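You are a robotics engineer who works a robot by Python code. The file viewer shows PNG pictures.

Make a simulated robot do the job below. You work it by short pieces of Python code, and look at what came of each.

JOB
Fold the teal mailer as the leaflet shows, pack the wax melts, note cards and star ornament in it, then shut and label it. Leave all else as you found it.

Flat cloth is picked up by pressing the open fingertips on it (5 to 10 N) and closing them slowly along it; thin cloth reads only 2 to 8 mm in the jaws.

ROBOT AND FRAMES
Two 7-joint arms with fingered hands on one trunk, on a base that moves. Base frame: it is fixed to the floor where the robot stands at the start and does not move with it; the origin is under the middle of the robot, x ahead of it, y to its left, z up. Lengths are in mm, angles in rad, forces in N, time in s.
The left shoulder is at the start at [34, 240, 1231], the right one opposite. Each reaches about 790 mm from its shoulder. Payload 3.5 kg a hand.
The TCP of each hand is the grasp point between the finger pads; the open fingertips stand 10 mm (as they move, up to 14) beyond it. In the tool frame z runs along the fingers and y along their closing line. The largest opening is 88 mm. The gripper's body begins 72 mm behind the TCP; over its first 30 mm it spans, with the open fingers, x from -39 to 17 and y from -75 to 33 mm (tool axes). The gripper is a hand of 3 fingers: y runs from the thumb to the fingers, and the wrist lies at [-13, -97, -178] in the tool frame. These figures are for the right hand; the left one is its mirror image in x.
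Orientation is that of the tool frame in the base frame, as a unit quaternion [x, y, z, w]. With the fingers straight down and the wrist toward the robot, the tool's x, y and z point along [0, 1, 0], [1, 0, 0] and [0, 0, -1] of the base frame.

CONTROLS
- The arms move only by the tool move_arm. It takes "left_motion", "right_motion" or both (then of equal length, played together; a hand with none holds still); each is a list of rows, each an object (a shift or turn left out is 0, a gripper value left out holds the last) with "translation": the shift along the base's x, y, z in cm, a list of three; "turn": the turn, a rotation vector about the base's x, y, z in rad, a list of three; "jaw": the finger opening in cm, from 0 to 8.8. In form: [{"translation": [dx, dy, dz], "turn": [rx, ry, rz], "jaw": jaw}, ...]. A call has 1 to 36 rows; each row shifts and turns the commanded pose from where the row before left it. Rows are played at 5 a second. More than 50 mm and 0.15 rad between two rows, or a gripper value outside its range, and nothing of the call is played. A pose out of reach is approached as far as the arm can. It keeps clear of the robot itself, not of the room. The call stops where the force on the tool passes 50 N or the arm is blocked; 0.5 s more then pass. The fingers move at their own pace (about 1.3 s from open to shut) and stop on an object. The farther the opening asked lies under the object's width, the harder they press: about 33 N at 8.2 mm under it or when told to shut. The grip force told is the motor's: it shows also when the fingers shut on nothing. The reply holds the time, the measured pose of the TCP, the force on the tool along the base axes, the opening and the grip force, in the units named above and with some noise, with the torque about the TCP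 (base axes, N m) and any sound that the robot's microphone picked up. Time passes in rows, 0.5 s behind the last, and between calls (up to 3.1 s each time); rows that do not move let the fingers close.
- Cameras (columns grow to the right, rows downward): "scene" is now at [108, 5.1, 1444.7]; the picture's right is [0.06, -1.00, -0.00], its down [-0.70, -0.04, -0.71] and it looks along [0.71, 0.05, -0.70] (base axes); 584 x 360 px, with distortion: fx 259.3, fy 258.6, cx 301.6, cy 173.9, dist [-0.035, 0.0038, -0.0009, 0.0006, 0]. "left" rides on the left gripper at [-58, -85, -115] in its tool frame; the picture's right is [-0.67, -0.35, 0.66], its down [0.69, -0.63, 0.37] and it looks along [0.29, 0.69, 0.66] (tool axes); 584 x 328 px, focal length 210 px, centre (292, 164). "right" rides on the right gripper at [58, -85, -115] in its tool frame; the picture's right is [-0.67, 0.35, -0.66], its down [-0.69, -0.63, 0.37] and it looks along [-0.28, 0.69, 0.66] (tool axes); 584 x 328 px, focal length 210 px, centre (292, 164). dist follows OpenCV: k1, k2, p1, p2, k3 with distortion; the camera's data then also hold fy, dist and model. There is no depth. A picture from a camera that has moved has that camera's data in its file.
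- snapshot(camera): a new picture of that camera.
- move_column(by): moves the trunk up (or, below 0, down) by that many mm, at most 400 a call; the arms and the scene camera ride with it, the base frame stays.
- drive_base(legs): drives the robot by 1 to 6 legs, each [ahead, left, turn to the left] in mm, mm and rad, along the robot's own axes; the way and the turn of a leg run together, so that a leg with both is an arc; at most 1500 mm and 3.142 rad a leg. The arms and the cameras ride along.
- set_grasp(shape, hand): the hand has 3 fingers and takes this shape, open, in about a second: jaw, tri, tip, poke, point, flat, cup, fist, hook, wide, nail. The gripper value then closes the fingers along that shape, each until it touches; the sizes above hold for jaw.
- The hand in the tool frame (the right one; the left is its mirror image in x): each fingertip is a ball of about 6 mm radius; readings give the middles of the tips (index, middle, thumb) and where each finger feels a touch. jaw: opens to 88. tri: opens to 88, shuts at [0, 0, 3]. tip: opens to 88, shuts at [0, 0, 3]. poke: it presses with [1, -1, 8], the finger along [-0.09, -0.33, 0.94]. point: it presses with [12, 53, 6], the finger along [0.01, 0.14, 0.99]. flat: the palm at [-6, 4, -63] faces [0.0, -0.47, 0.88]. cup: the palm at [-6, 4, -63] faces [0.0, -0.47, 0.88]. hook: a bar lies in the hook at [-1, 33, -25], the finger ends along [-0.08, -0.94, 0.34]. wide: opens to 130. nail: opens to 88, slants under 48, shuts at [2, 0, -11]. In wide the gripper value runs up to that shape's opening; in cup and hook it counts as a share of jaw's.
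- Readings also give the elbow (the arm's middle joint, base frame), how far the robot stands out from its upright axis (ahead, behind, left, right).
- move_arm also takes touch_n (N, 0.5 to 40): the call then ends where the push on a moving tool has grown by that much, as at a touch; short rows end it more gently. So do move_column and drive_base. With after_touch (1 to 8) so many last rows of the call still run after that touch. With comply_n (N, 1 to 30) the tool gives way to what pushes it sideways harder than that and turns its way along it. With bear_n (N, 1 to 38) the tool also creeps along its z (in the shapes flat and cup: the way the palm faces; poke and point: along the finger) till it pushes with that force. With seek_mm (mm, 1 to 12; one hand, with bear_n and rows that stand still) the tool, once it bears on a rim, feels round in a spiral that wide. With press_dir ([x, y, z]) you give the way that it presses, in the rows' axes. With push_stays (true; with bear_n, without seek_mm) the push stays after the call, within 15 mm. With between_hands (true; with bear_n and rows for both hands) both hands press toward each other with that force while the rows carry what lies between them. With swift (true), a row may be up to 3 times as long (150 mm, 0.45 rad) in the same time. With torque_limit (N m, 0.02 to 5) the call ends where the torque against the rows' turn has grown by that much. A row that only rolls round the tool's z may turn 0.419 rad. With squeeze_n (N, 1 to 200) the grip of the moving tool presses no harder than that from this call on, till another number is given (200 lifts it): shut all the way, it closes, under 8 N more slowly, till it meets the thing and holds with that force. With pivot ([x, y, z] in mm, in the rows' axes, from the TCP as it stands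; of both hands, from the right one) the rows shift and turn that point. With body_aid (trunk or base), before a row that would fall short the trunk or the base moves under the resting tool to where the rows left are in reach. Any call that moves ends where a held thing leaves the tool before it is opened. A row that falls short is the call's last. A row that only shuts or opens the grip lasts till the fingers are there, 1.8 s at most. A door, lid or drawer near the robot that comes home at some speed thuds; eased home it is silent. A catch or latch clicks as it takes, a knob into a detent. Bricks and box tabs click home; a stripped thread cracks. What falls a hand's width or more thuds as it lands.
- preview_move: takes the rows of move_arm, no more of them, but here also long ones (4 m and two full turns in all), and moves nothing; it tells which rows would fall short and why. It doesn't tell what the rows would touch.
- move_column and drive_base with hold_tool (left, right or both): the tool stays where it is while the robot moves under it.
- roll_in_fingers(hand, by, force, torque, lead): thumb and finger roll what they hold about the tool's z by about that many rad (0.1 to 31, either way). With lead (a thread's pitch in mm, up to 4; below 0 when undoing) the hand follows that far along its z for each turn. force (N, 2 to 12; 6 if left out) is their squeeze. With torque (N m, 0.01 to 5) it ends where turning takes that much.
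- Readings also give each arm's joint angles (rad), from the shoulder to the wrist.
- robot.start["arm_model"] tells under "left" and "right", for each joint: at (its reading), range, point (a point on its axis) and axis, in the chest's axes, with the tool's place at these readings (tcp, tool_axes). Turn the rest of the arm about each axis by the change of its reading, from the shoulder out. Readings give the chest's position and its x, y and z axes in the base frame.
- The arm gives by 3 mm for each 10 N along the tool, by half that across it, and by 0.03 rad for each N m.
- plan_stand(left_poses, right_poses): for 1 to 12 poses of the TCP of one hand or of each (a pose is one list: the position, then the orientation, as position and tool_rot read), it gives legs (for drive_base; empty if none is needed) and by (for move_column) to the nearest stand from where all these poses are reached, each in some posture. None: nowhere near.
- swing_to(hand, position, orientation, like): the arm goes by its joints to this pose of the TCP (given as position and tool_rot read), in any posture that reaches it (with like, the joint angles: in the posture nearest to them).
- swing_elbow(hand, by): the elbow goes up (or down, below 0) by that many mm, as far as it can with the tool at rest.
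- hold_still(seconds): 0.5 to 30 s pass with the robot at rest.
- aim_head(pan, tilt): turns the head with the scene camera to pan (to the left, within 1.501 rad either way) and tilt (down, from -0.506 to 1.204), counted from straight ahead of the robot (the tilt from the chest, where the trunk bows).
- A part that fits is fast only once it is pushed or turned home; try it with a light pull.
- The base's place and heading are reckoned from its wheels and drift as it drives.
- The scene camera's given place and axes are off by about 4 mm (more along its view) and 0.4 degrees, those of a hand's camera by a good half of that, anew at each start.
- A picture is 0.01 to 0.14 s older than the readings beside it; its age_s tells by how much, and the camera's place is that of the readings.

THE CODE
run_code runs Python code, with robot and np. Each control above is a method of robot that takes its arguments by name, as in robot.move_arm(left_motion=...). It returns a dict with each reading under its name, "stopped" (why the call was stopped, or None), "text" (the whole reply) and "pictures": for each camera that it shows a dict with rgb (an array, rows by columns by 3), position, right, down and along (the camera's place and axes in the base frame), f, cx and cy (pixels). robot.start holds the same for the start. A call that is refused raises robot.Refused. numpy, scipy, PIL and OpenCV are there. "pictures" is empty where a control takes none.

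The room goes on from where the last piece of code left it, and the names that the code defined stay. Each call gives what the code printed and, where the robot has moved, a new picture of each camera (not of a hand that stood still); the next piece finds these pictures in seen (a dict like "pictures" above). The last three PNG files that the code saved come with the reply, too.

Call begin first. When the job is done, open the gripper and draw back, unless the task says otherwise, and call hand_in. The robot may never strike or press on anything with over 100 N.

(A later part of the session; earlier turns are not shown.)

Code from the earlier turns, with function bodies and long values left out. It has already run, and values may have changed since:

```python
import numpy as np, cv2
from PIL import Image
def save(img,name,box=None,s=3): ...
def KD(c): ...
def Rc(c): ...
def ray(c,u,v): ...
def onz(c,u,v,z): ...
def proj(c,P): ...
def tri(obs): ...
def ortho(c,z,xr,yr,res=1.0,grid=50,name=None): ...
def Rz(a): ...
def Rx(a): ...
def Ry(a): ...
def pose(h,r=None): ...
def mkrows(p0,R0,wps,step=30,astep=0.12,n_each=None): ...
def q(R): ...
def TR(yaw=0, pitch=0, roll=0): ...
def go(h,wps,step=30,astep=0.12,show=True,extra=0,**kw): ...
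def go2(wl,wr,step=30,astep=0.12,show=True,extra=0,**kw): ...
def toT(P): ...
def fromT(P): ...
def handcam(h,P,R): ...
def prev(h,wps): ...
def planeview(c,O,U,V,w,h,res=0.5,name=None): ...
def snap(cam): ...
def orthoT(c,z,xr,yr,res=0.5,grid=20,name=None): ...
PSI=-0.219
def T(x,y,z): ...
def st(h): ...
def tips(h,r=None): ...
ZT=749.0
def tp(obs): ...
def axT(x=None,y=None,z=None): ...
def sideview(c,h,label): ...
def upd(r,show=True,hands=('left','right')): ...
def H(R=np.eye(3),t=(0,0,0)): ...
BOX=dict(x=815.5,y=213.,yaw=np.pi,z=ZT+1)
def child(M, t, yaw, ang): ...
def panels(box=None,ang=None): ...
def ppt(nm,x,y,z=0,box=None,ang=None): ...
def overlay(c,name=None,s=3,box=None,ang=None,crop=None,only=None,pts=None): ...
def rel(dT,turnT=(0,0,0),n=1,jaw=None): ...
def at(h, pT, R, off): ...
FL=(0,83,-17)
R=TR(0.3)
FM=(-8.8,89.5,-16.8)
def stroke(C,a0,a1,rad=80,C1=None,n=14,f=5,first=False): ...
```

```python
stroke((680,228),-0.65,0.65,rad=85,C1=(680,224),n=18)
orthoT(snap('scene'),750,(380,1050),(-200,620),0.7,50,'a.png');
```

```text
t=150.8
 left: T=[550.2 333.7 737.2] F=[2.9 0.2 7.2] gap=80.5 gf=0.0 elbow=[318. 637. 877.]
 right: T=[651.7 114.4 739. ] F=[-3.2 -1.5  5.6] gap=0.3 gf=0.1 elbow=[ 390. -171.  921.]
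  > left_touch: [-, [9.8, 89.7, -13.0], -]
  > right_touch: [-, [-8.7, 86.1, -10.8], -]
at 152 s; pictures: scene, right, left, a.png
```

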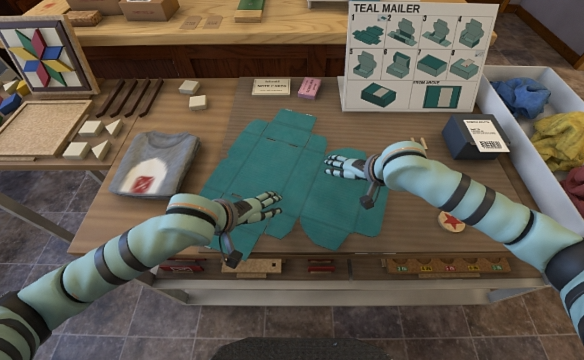

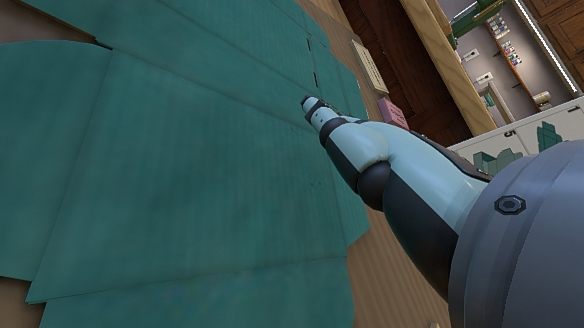

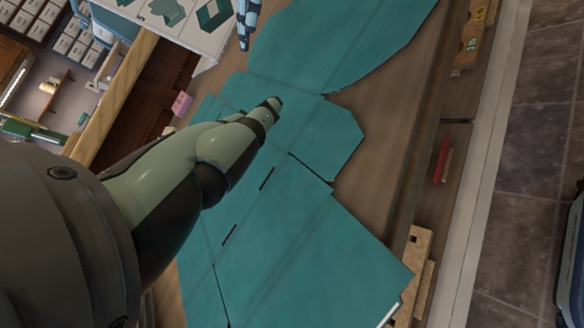

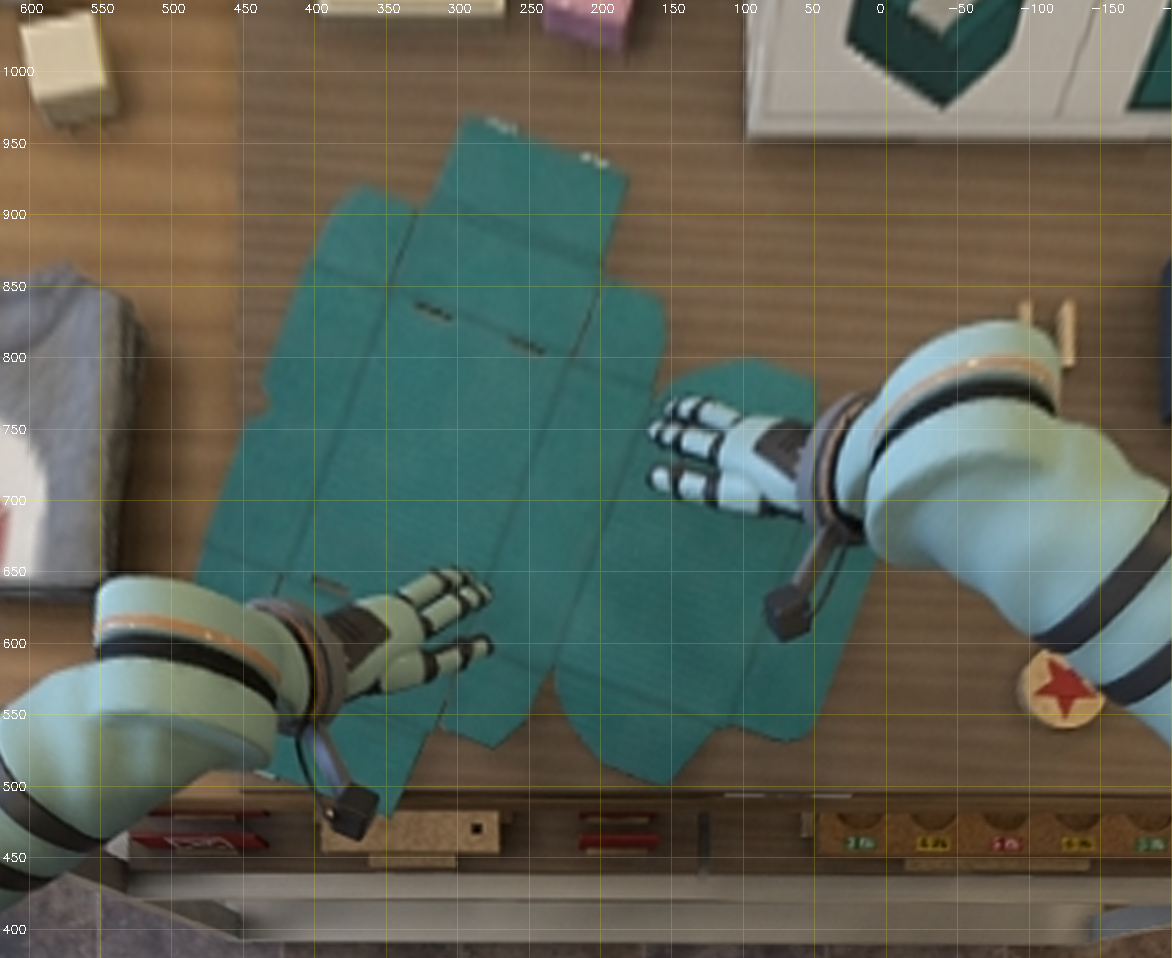

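```python
r=go('left',[(T(520,400,830),TR(-0.4)),(T(560,560,850),TR(-0.2))])
c=snap('left')
orthoT(c,750,(420,800),(250,620),0.35,20,'a.png');
```

```text
t=154.4
 left: T=[559.3 558.3 849.4] F=[ 0.4 -0.3  0.8] gap=80.5 gf=0.0 elbow=[ 230.  755. 1010.]
at 154 s; pictures: scene, left, a.png
```

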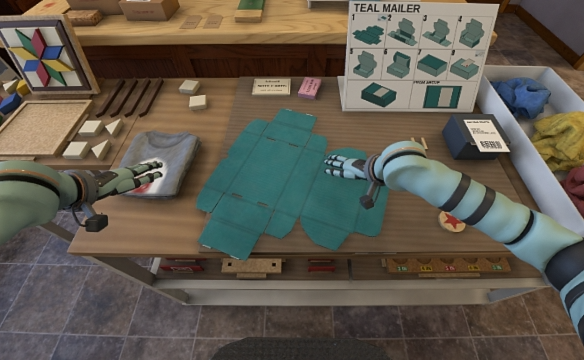

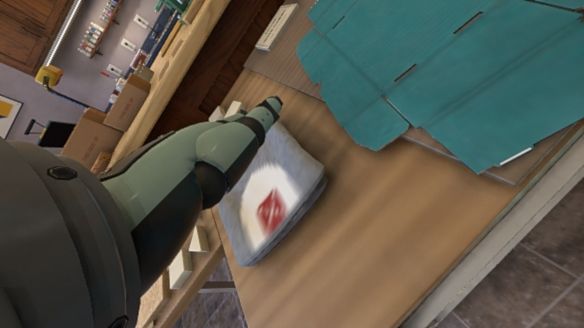

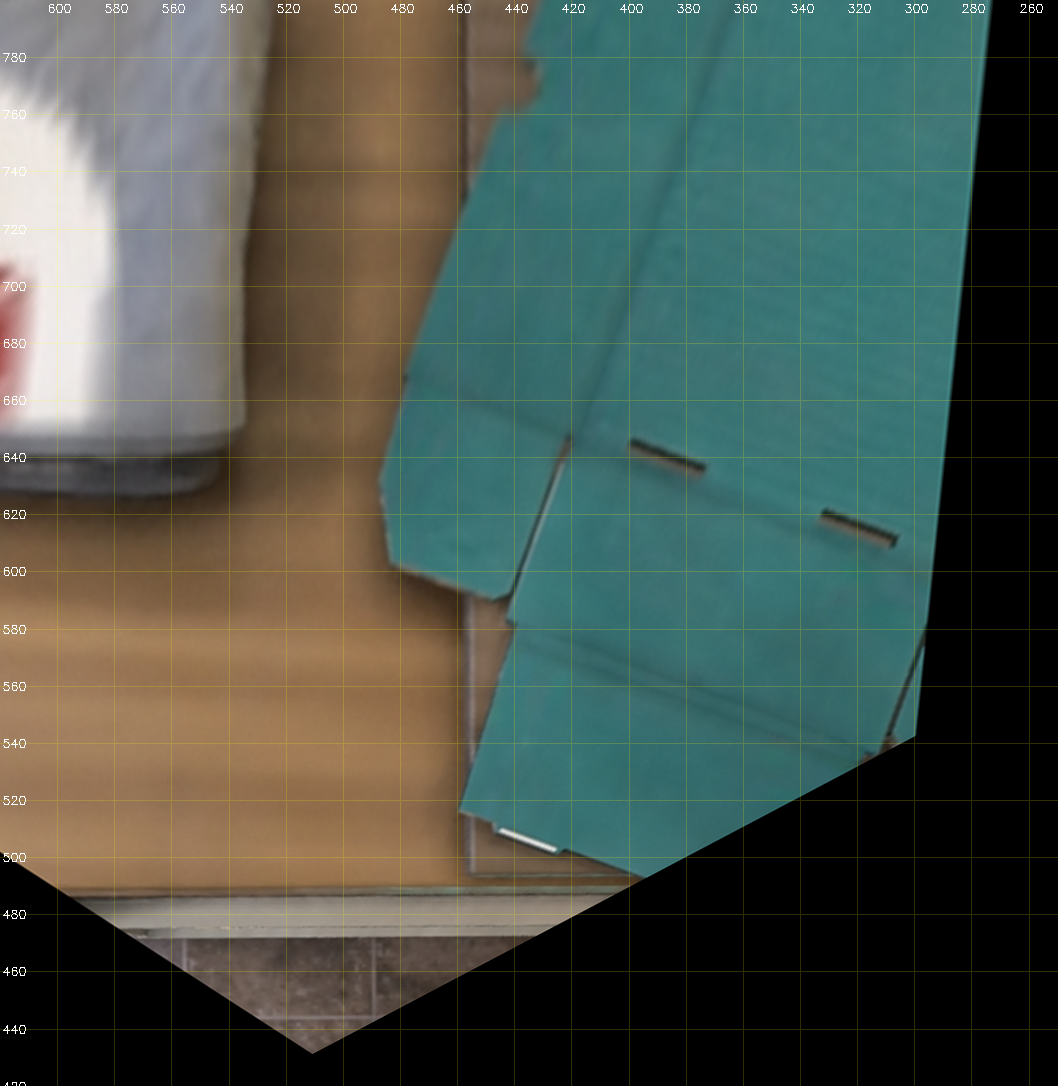

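```python
r=go('left',[(T(600,450,820),TR(-0.6))],show=False)
stroke((688,230),-0.45,0.55,rad=135,C1=(688,226),n=18,f=4)
orthoT(snap('scene'),750,(380,1050),(-200,620),0.7,50,'a.png');
```

```text
t=162.9
 left: T=[540.5 384.7 737.6] F=[1.1 1.5 5.8] gap=0.1 gf=0.1 elbow=[275. 666. 885.]
 right: T=[680.9  67.  736.3] F=[-0.  -0.4  4.6] gap=0.3 gf=0.0 elbow=[ 392. -191.  943.]
  > left_touch: [-, [9.4, 87.6, -12.1], -]
  > right_touch: [-, [-8.0, 91.9, -14.0], -]
at 164 s; pictures: scene, right, left, a.png
```

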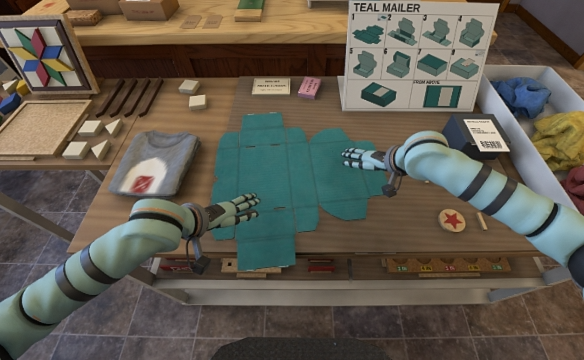

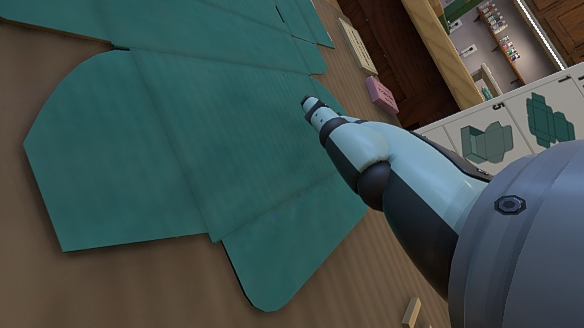

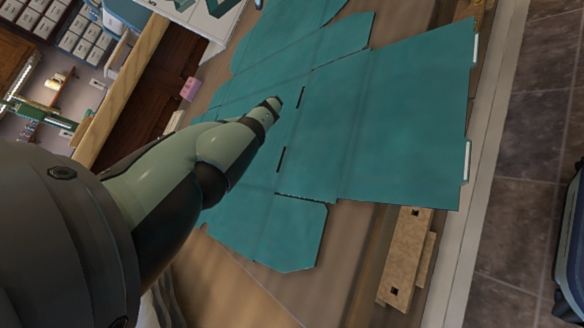

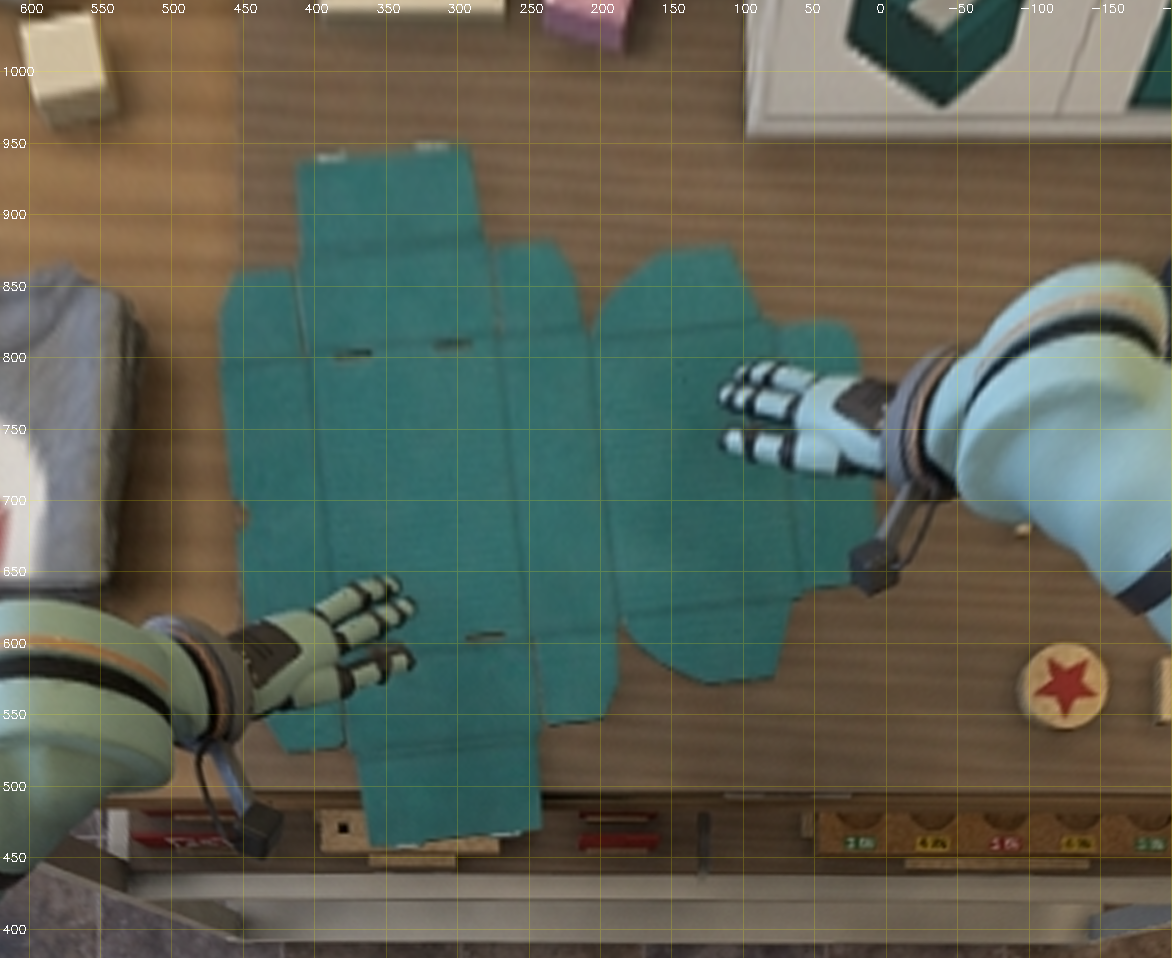

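```python
stroke((715,232),-0.45,0.55,rad=125,C1=(690,232),n=8,f=8)
orthoT(snap('scene'),750,(380,1050),(-200,620),0.7,50,'a.png');
```

```text
t=169.4
 left: T=[545.  382.  732.9] F=[5.  1.2 8.7] gap=0.1 gf=0.1 elbow=[281. 664. 882.]
 right: T=[676.3  82.5 734.8] F=[-5.   0.1 10.9] gap=0.3 gf=0.1 elbow=[ 391. -188.  938.]
  > left_touch: [[-10.1, 81.9, -18.5], [11.0, 93.4, -16.6], -]
  > right_touch: [-, [-9.6, 90.2, -13.9], -]
at 170 s; pictures: scene, right, left, a.png
```

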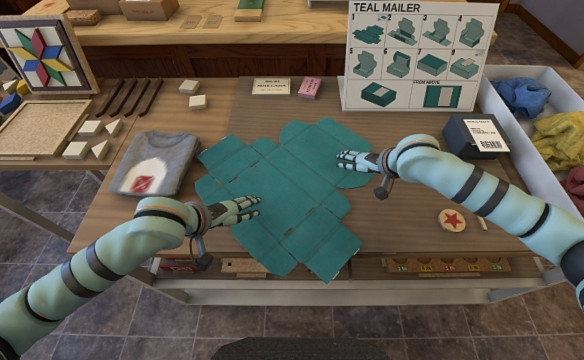

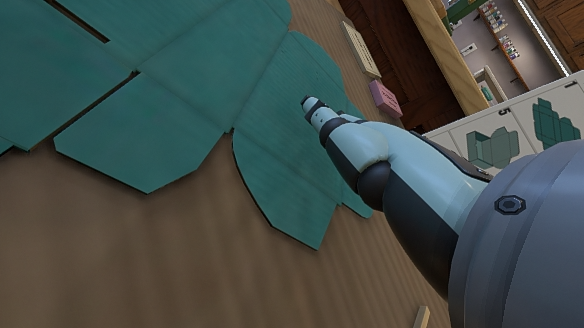

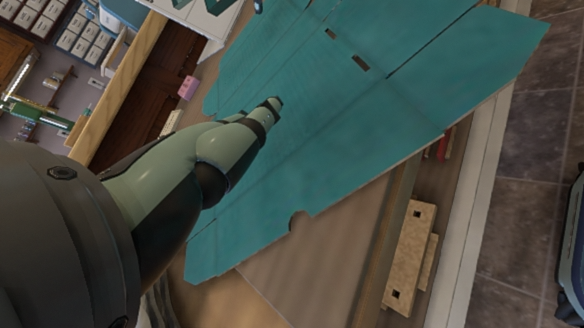

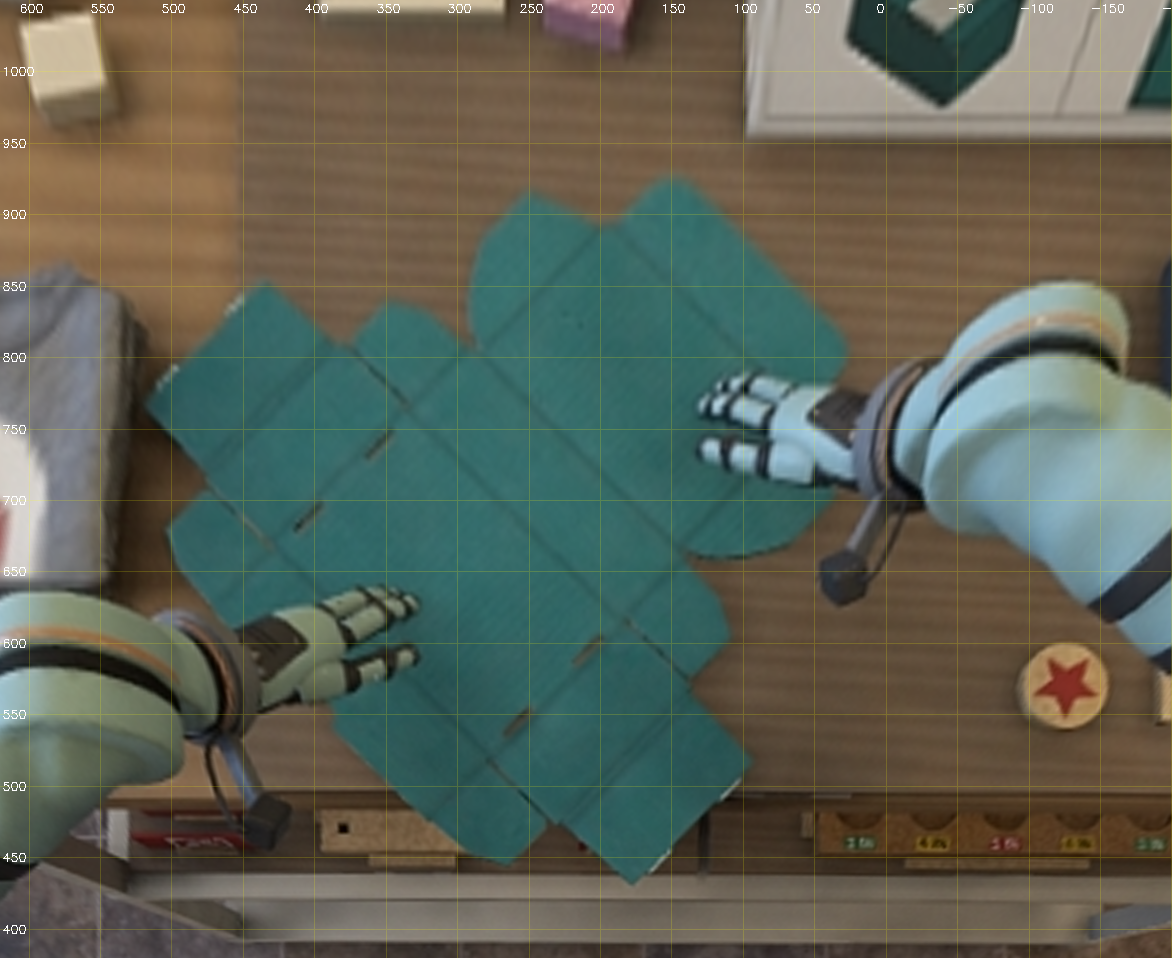

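```python
stroke((706,240),-0.75,0.35,rad=120,C1=(696,205),n=9,f=8)
orthoT(snap('scene'),750,(380,1050),(-200,620),0.7,50,'a.png');
```

```text
t=176.1
 left: T=[576. 363. 734.] F=[ 5.4  0.3 10. ] gap=0.2 gf=0.1 elbow=[310. 643. 878.]
 right: T=[657.1  50.9 735.3] F=[-4.3  1.7  9.5] gap=0.0 gf=0.1 elbow=[ 375. -217.  955.]
  > left_touch: [[-11.6, 79.4, -15.1], [9.8, 91.0, -15.5], -]
  > right_touch: [-, [-8.5, 90.1, -13.7], -]
at 177 s; pictures: scene, right, left, a.png
```

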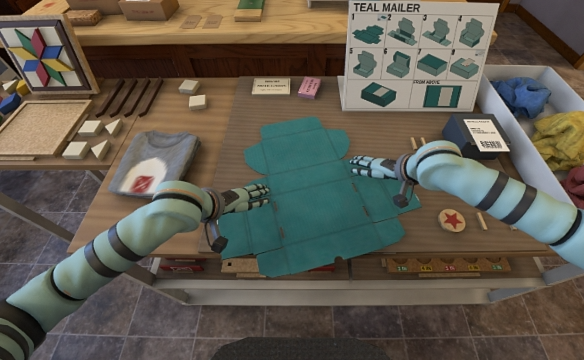

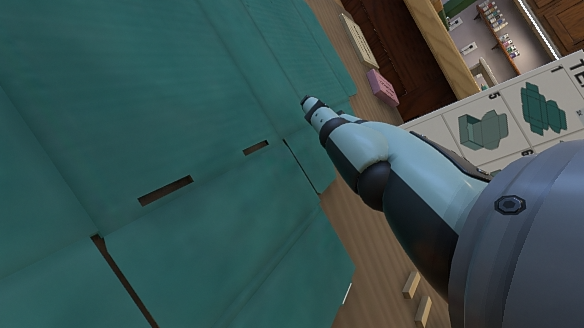

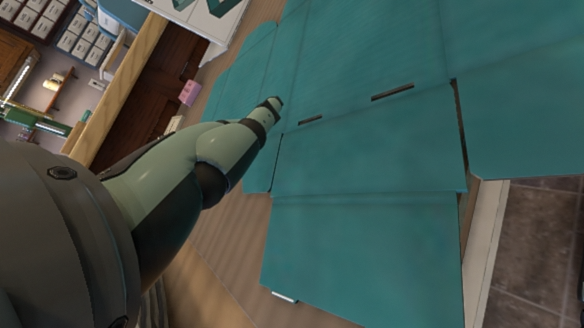

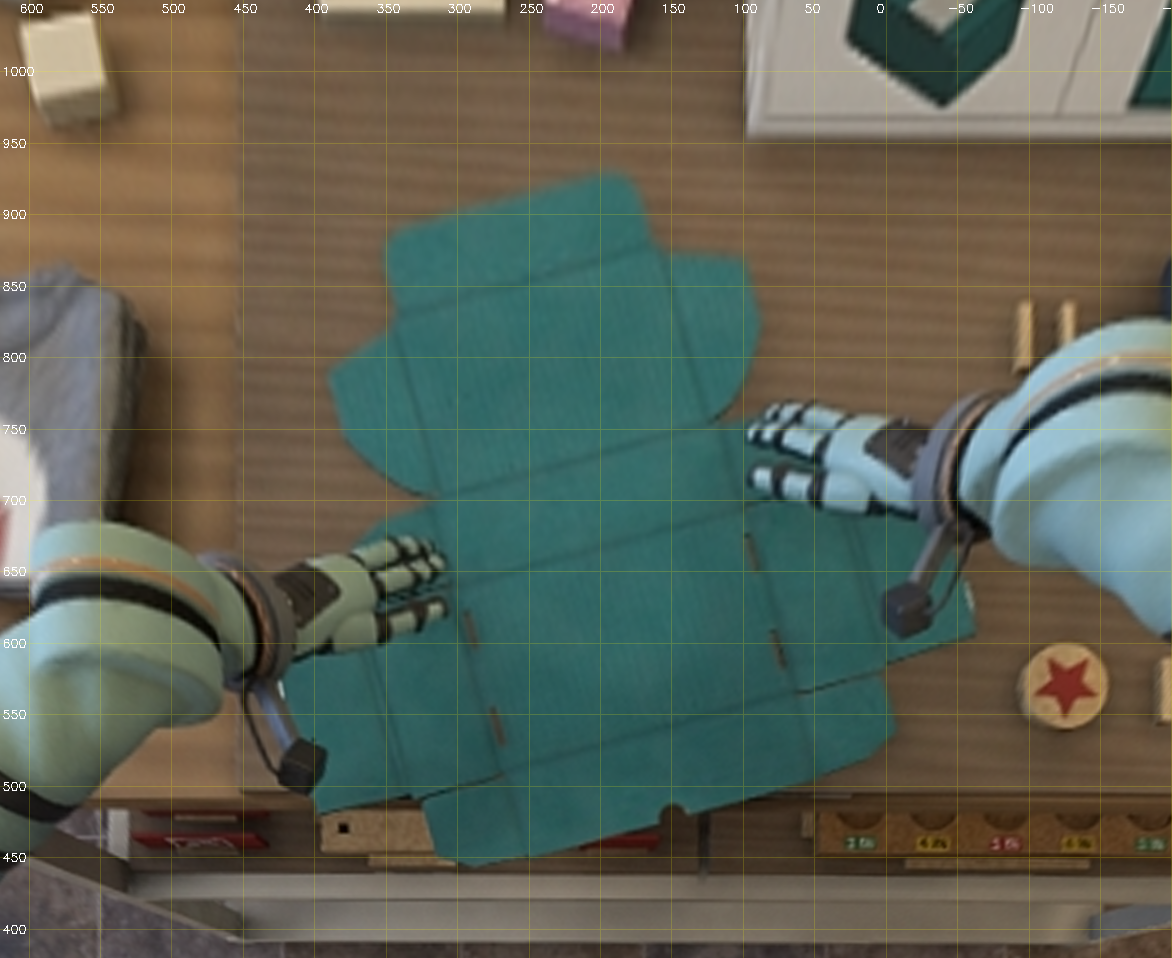

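```python
stroke((696,211),0.26,-0.02,rad=128,C1=(702,234),n=5,f=8)
r=upd(robot.move_arm(left_motion=rel((0,60,50),n=3),right_motion=rel((0,-60,50),n=3)))
cl,cr=snap('left'),snap('right')
orthoT(snap('scene'),750,(380,1050),(-200,620),0.7,50,'a.png');
orthoT(cl,751,(440,800),(200,520),0.35,20,'b.png');
orthoT(cr,751,(440,800),(-50,270),0.35,20,'c.png');
```

```text
t=180.8
 left: T=[626.8 404.2 734.5] F=[-0.7 -1.2  2.9] gap=0.2 gf=0.0 elbow=[331. 660. 900.]
 right: T=[623.2  63.2 735.1] F=[ 2.5 -1.2  7.1] gap=80.5 gf=0.1 elbow=[ 362. -222.  945.]
  > left_touch: [[-10.9, 81.8, -17.6], [9.0, 91.1, -17.5], -]
  > right_touch: [[9.9, 81.5, -16.2], [-10.4, 91.9, -15.7], -]
t=183.2
 left: T=[626.6 463.8 813. ] F=[-0.6  0.9 -0.9] gap=0.2 gf=0.1 elbow=[328. 708. 961.]
 right: T=[622.1   1.  810.9] F=[-0.1  0.1  0. ] gap=80.5 gf=0.1 elbow=[ 346. -267. 1017.]
at 183 s; pictures: scene, right, left, a.png, b.png, c.png
```

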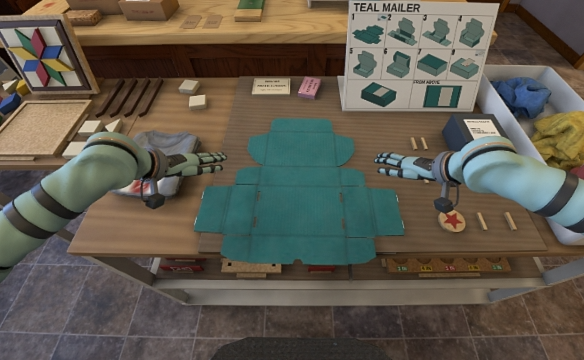

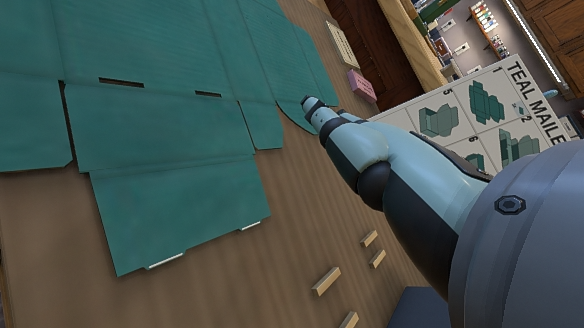

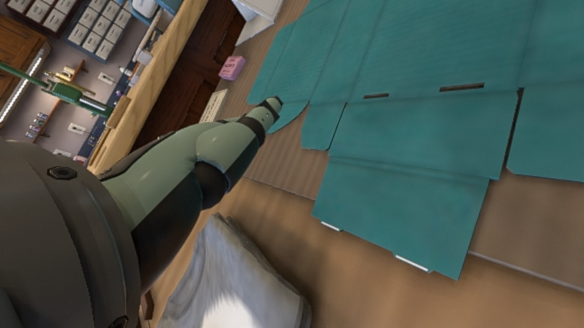

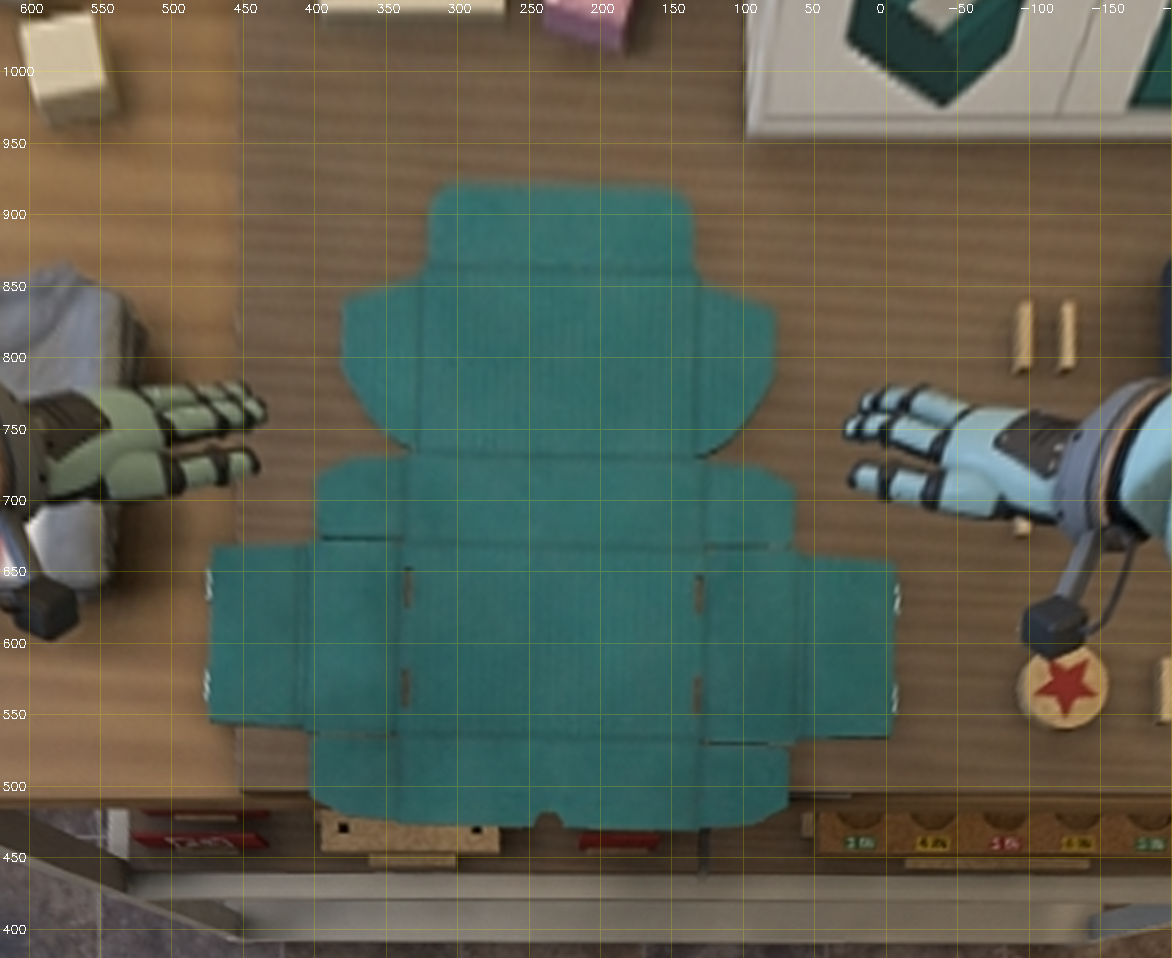

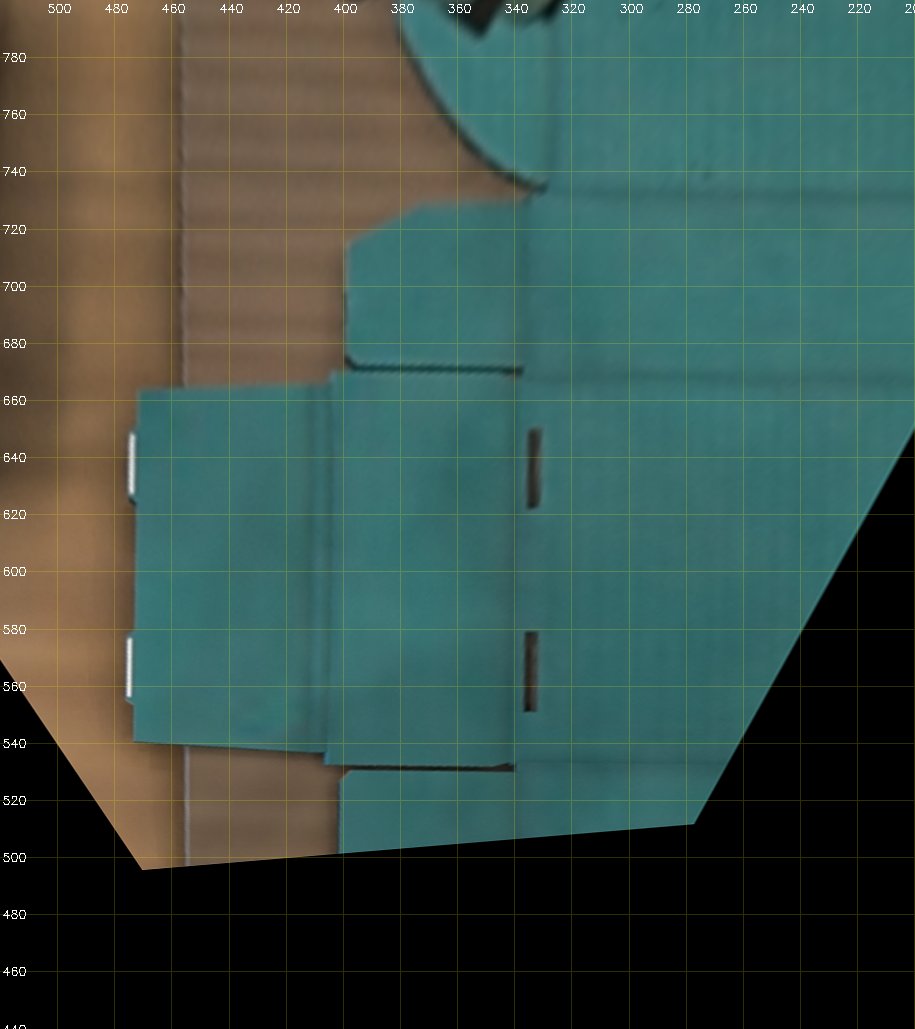

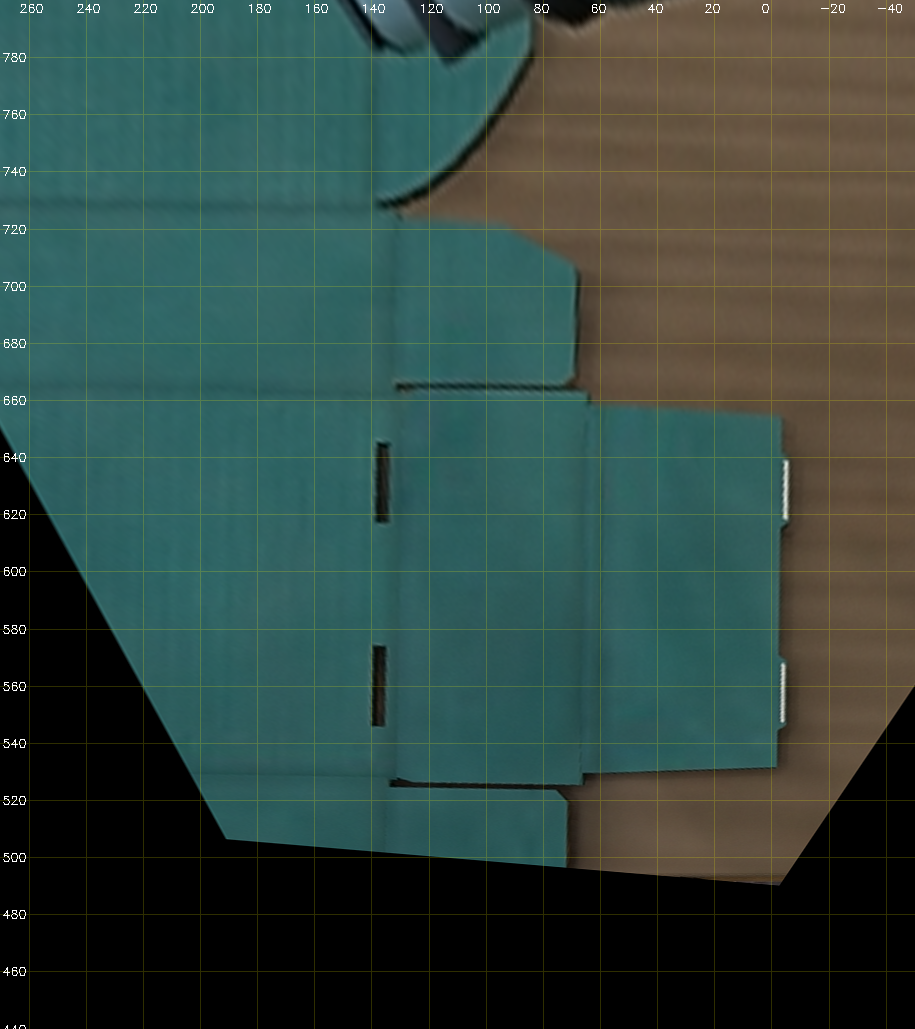

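```python
BOX.update(x=598.1,y=235.4,yaw=-0.023)
CURL=[(-12,26,-68),(-10,28,-28),(-8,4,-28),(-7,-3,-41)]
FING={
 'nail48':([(5,24,-70),(3,50,-39),(2,42,-19),(1,29,-11)],CURL,[(0,-25,-86),(0,-36,-47),(0,-48,-20),(0,-30,-11)]),
 'nail0':([(5,24,-70),(3,29,-30),(3,15,-13),(3,5,-11)],CURL,[(0,-25,-86),(0,-34,-46),(1,-24,-17),(2,-5,-11)]),
 'nail88':([(5,24,-70),(3,38,-33),(2,45,-12),(1,49,2)],CURL,[(0,-25,-86),(0,-39,-47),(0,-48,-18),(0,-50,1)]),
 'jaw88':([(5,24,-70),(5,38,-33),(5,45,-12),(5,50,2)],[(-12,26,-68),(-10,53,-38),(-9,55,-14),(-9,50,3)],[(0,-25,-86),(0,-39,-47),(0,-48,-18),(0,-50,1)]),
 'jaw0':([(5,24,-70),(5,12,-31),(5,8,-10),(5,6,3)],[(-12,26,-68),(-10,28,-27),(-9,17,-7),(-9,6,3)],[(0,-25,-86),(0,-28,-43),(0,-13,-16),(0,-7,3)]),
 'poke':([(5,24,-70),(3,12,-31),(2,5,-11),(2,1,3)],CURL,[(0,-25,-86),(0,-39,-47),(2,-20,-23),(4,-3,-34)]),
 'point':([(5,24,-70),(9,37,-33),(10,44,-12),(11.5,48.7,1.7)],[(-12,26,-68),(-10,28,-28),(-8,4,-30),(-7,-6,-47)],[(0,-25,-86),(5,-18,-46),(10,5,-24),(15,26,-21)]),
 'flat':([(5,24,-70),(7,54,-43),(8,68,-27),(9,77,-17)],[(-12,26,-68),(-10,58,-43),(-9,78,-27),(-9,89.5,-17)],[(5,-25,-86),(22,5,-65),(29,30,-50),(34.5,47.6,-40)]),
 'wide':([(5,24,-70),(5,54,-44),(5,68,-27),(5,70,-12)],[(-12,26,-68),(-10,63,-52),(-9,72,-28),(-9,71,-11)],[(0,-25,-86),(0,-34,-48),(0,-53,-24),(-1,-70,-13)]),
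 'hook':([(5,24,-70),(6,50,-40),(7,43,-18),(7,28,-14)],[(-12,26,-68),(-10,52,-38),(-9,46,-15),(-9,30,-9)],[(5,-25,-86),(25,0,-64),(34,24,-46),(41,41,-35)]),
}
def shape_pts(shape):
    if isinstance(shape,tuple):  # ('jaw',opening) or ('nail',opening)
        k,o=shape
        if k=='jaw': A,B,t=FING['jaw0'],FING['jaw88'],o/88
        elif o<=48: A,B,t=FING['nail0'],FING['nail48'],o/48
        else: A,B,t=FING['nail48'],FING['nail88'],(o-48)/40
        return [np.array(a)*(1-t)+np.array(b)*t for a,b in zip(A,B)]
    return [np.array(a,float) for a in FING[shape]]
def spheres(h,P,R,shape):
    S=[]
    def cap(a,b,r0,r1,nm,n=None):
        a,b=np.array(a,float),np.array(b,float); n=n or max(2,int(np.linalg.norm(b-a)/5))
        for t in np.linspace(0,1,n): S.append((a+(b-a)*t,r0+(r1-r0)*t,nm))
    i,m,t=shape_pts(shape)
    for f,nm in ((i,'idx'),(m,'mid')):
        cap(f[0],f[1],8,7.5,nm+'1');cap(f[1],f[2],7.5,7,nm+'2');cap(f[2],f[3],7,6,nm+'3')
    cap(t[0],t[1],14,11,'th1');cap(t[1],t[2],9,8,'th2');cap(t[2],t[3],8,6,'th3')
    cap((5,20,-73),(0,-45,-108),11,14,'palm');cap((-13,22,-71),(-25,-45,-108),11,14,'palm')
    cap((-13,-52,-122),(-13,-97,-178),38,44,'wrist',5)
    cap((10,-65,-118),(62,-92,-122),7,7,'bracket');S.append((np.array([62,-92,-122.]),22,'cam'))
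    C=np.array([s[0] for s in S]); 
    if h=='left': C=C*[-1,1,1]
    return (C@R.T+P)@Rz(PSI),np.array([s[1] for s in S]),np.array([s[2] for s in S])
def polyd(Q,poly):
    poly=np.array(poly,float); A=poly; B=np.roll(poly,-1,0); q=Q[:,None,:2]
    AB=B-A; t=np.clip(((q-A)*AB).sum(2)/np.maximum((AB*AB).sum(1),1e-9),0,1); d=np.linalg.norm(q-(A+t[...,None]*AB),axis=2).min(1)
    x,y=Q[:,0:1],Q[:,1:2]
    ins=(((A[:,1]>y)!=(B[:,1]>y))&(x<(B[:,0]-A[:,0])*(y-A[:,1])/np.where(B[:,1]==A[:,1],1e-9,B[:,1]-A[:,1])+A[:,0])).sum(1)%2==1
    d[ins]=0
    return np.hypot(d,Q[:,2])
def clear(h,P,R,shape,ang=None,box=None,lim=6,other=None):
    C,rad,nm=spheres(h,P,R,shape); out=[]
    for pn,(M,poly) in panels(box,ang).items():
        Q=(C-M[:3,3])@M[:3,:3]; d=polyd(Q,poly)-rad-1
        for part in dict.fromkeys(nm[d<lim]): out.append((pn,str(part),round(float(d[nm==part].min()),1)))
    d=np.hypot(np.maximum(490-C[:,0],0),np.maximum(C[:,2]-ZT,0))-rad
    for part in dict.fromkeys(nm[d<lim]): out.append(('table',str(part),round(float(d[nm==part].min()),1)))
    if other is not None:
        C2,r2,n2=spheres(*other); D=np.linalg.norm(C[:,None]-C2[None],axis=2)-rad[:,None]-r2[None]
        a,b=np.unravel_index(D.argmin(),D.shape)
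        if D[a,b]<40: out.append(('other',str(nm[a])+'/'+str(n2[b]),round(float(D[a,b]),1)))
    return out
def B(u,v,z):
    return (Rz(BOX['yaw'])@np.array([u,v,0.])+[BOX['x'],BOX['y'],ZT+z])
def BR(yaw=0,pitch=0,roll=0): return TR(yaw+BOX['yaw'],pitch,roll)
PT=(11.5,48.7,1.7); TH=(0,-30,-11.2); IX=(0.7,29,-11.1)
RH=BR(-1.1,-0.1); PH=at('left',B(5,65,8),RH,PT)
print(clear('left',PH,RH,'point',dict(front=120)))
RW=BR(0.25,0.5)
for th in (-5,0,20,45,70,90,110,125):
    p=ppt('front',52,30,-7,ang=dict(front=th)); P=at('right',p,RW,TH)
    print(th,p.round(),clear('right',P,RW,'nail48',dict(front=max(th,0)),other=('left',PH,RH,'point')))
print(prev('left',[(PH+[0,0,50],RH),(PH,RH)]))
print(prev('right',[(at('right',(450,205,800),RW,TH),RW),(at('right',(450,205,738),RW,TH),RW),(at('right',(480,205,738),RW,TH),RW)]))
```

```text
[('base', 'idx3', -0.0), ('table', 'idx3', 2.0)]
-5 [479. 208. 738.] [('front', 'th2', -0.9), ('front', 'th3', 3.8), ('table', 'th3', 4.7)]
0 [478. 208. 743.] [('front', 'th2', -0.8), ('front', 'th3', -0.5), ('table', 'th3', 5.5)]
20 [479. 208. 761.] [('front', 'th2', 3.0), ('front', 'th3', 0.1)]
45 [489. 208. 782.] [('front', 'th3', 0.1)]
70 [506. 208. 796.] [('front', 'th3', -0.0)]
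90 [523. 207. 802.] [('front', 'th3', -0.1)]
110 [542. 207. 801.] [('front', 'th3', -0.1)]
125 [555. 206. 797.] [('front', 'th3', -0.2)]
every row is in reach
left fingertips at the last pose, as now bent (base frame): [[664.0, 129.0, 776.0], [684.0, 129.0, 767.0], [634.0, 155.0, 797.0]]
every row is in reach
right fingertips at the last pose, as now bent (base frame): [[604.0, 109.0, 800.0], [614.0, 90.0, 801.0], [567.0, 133.0, 801.0]]
at 183 s; pictures: scene
```

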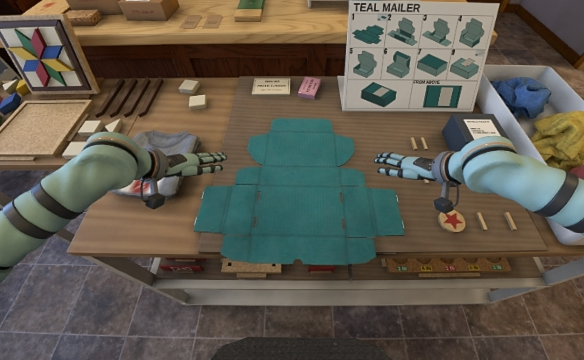

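```python
r=upd(robot.set_grasp(shape='point',hand='left'),False)
r=upd(robot.set_grasp(shape='nail',hand='right'),False)
RH=BR(-1.1,-0.1); PH=at('left',B(-15,58,8),RH,PT)
RW=BR(0.35,0.5)
for th in (0,90,120):
    p=ppt('front',52,30,-7,ang=dict(front=th)); P=at('right',p,RW,TH)
    print(th,p.round(),clear('right',P,RW,'nail48',dict(front=max(th,0)),other=('left',PH,RH,'point')),clear('left',PH,RH,'point',dict(front=th)))
r=go2([(PH+[0,0,60],RH),(PH+[0,0,10],RH)],[(at('right',(520,100,830),RW,TH),RW,48),(at('right',(452,205,800),RW,TH),RW)])
r=upd(robot.move_arm(left_motion=[{}]*8,bear_n=12,press_dir=[0,0,-1],push_stays=True))
print(tips('left'))
r=go('right',[(at('right',(452,205,737),RW,TH),RW),(at('right',(478,207,737),RW,TH),RW)],step=15)
print(tips('right'))
```

```text
0 [478. 208. 743.] [('front', 'th2', -1.4), ('front', 'th3', -0.6), ('table', 'th3', 5.5)] [('base', 'idx3', -0.0), ('table', 'idx3', 2.0)]
90 [523. 207. 802.] [('front', 'th3', -0.1)] [('base', 'idx3', -0.0), ('table', 'idx3', 2.0)]
120 [550. 206. 799.] [('front', 'th3', -0.2)] [('base', 'idx3', -0.0), ('front', 'th1', 1.9), ('front', 'th2', -5.1), ('front', 'th3', 2.7), ('eFL', 'th1', -3.4), ('eFL', 'th2', -7.8), ('eFL', 'th3', 5.3), ('table', 'idx3', 2.0)]
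t=187.7
 left: T=[573.5 344.  771.8] F=[0.2 0.4 0.5] gap=0.2 gf=0.0 elbow=[379. 649. 926.]
 right: T=[481.3 217.7 804.9] F=[-0.4 -0.4  0.1] gap=48.8 gf=0.1 elbow=[230. -99. 812.]
t=189.8
 left: T=[572.  343.7 759. ] F=[-0.3  2.9  8.2] gap=80.8 gf=0.0 elbow=[372. 646. 921.]
 right: T=[480.9 218.  805.1] F=[-0.2 -0.   0.3] gap=48.8 gf=0.1 elbow=[ 228. -101.  812.]
  > left_mean force: [0.41, 1.75, 5.96]
  > left_still pressing with: 12
  > left_touch: [[-11.7, 57.1, 1.9], -, -]
  > right_mean force: [0.02, -0.24, 0.05]
[[585.349 291.408 757.828]
 [579.    348.731 807.196]
 [570.356 311.87  780.387]]
  > left_still pressing with: 12
t=192.4
 right: T=[508.  217.7 742.3] F=[-0.4 -0.1  0.8] gap=48.8 gf=0.2 elbow=[ 246. -119.  821.]
  > left_still pressing with: 12
  > left_touch: [[-12.6, 57.0, 3.8], -, -]
[[527.81  224.69  764.382]
 [489.672 204.276 776.367]
 [478.002 207.602 737.496]]
at 192 s; pictures: scene, right, left
```

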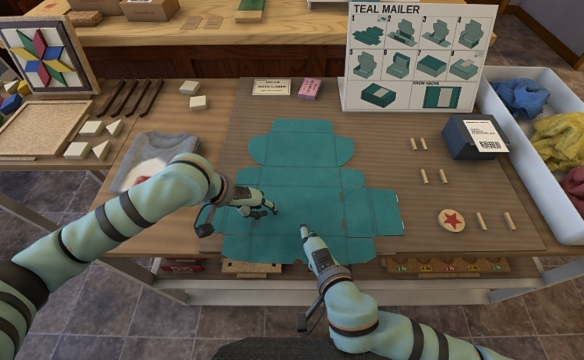

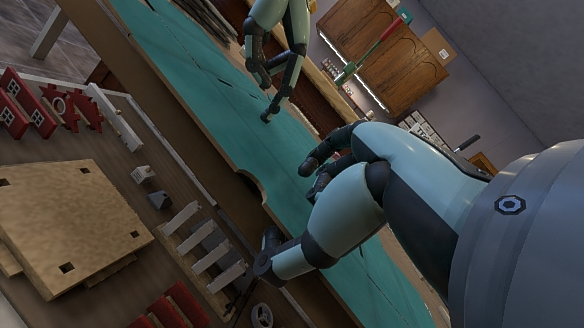

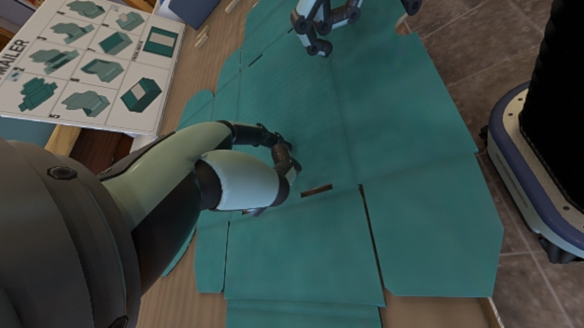

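```python
def arc(h,nm,key,a0,a1,R,off,rho,lat,d=-7,da=8,ang=None,Rf=None,**kw):
    n=max(1,int(np.ceil(abs(a1-a0)/da))); w=[]
    for k in range(n+1):
        th=a0+(a1-a0)*k/n; A=dict(ang or {}); A[key]=th
        Rk=Rf(th) if Rf else R
        w.append((at(h,ppt(nm,rho,lat,d,ang=A),Rk,off),Rk))
    return w
for a0,a1 in ((0,30),(30,60),(60,90)):
    r=go('right',arc('right','front','front',a0,a1,RW,TH,52,30),extra=3)
    print(tips('right')[2])
```

```text
> left_still pressing with: 12
t=194.4
 right: T=[511.4 216.6 774.7] F=[-2.3 -1.4 -5.2] gap=47.2 gf=0.0 elbow=[ 253. -113.  821.]
  > left_mean force: [0.67, 3.08, 12.17]
  > left_still pressing with: 12
  > left_touch: [[-13.0, 57.9, 3.3], -, -]
  > right_mean force: [-1.34, -1.8, -5.42]
  > right_touch: [-, -, [-0.1, -26.0, -13.8]]
[481.336 206.593 769.612]
  > left_still pressing with: 12
t=196.5
 right: T=[527.7 217.7 793.9] F=[-2.4 -1.2 -4.5] gap=48.4 gf=0.0 elbow=[ 270. -102.  821.]
  > left_mean force: [1.59, 0.22, 11.04]
  > left_still pressing with: 12
  > left_touch: [[-11.9, 57.1, 4.3], -, -]
  > right_mean force: [-2.42, -1.17, -4.63]
  > right_touch: [-, -, [-1.1, -26.9, -11.9]]
[496.003 207.291 788.309]
  > left_still pressing with: 12
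t=198.6
 right: T=[553.4 217.6 807.4] F=[-3.4 -0.3 -1.2] gap=47.4 gf=0.1 elbow=[286. -97. 825.]
  > left_mean force: [3.87, -2.03, 11.59]
  > left_still pressing with: 12
  > left_touch: [[-12.4, 57.7, 3.3], -, -]
  > right_mean force: [-3.7, -0.42, -1.75]
  > right_touch: [-, -, [-3.4, -27.2, -3.0]]
[522.703 207.054 802.529]
at 199 s; pictures: scene, right, left
```

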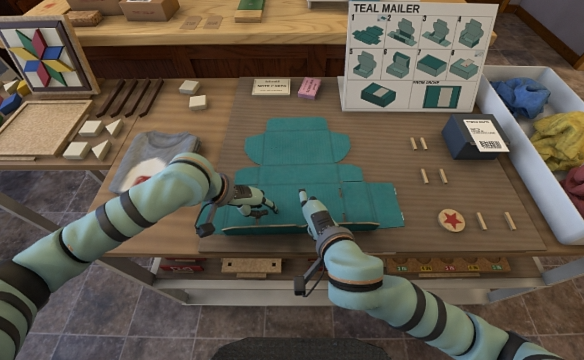

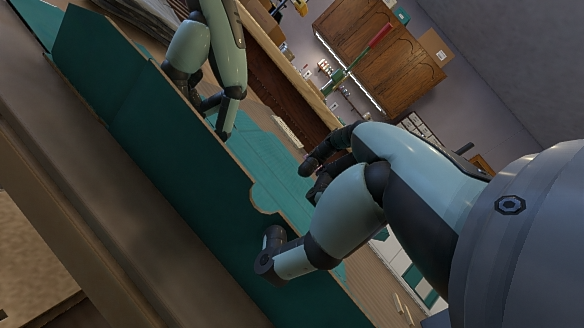

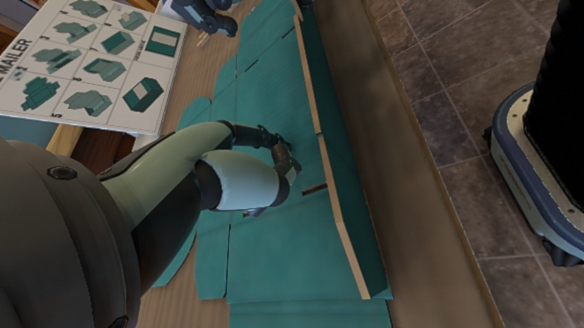

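```python
cA=dict(seen)
r=upd(robot.move_arm(right_motion=rel((-32,0,-4),n=4)+[{}]*4),True,('right',))
cB={k:snap(k) for k in ('scene','left','right')}
a=overlay(cA['left'],None,3,ang=dict(front=85),crop=(190,0,450,328)); b=overlay(cB['left'],None,3,ang=dict(front=60),crop=(190,0,450,328))
Image.fromarray(np.hstack([a,b])).save('a.png')
overlay(cB['scene'],'b.png',5,ang=dict(front=60),crop=(180,100,420,270));
```

```text
t=201.0
 right: T=[521.9 218.8 803.5] F=[-0.2  1.  -0.4] gap=48.2 gf=0.0 elbow=[ 267. -100.  818.]
  > left_mean force: [4.04, -2.9, 12.09]
  > left_still pressing with: 12
  > left_touch: [[-12.3, 57.0, 3.4], -, -]
  > right_mean force: [-0.32, 0.06, 0.14]
at 201 s; pictures: scene, right, left, a.png, b.png
```

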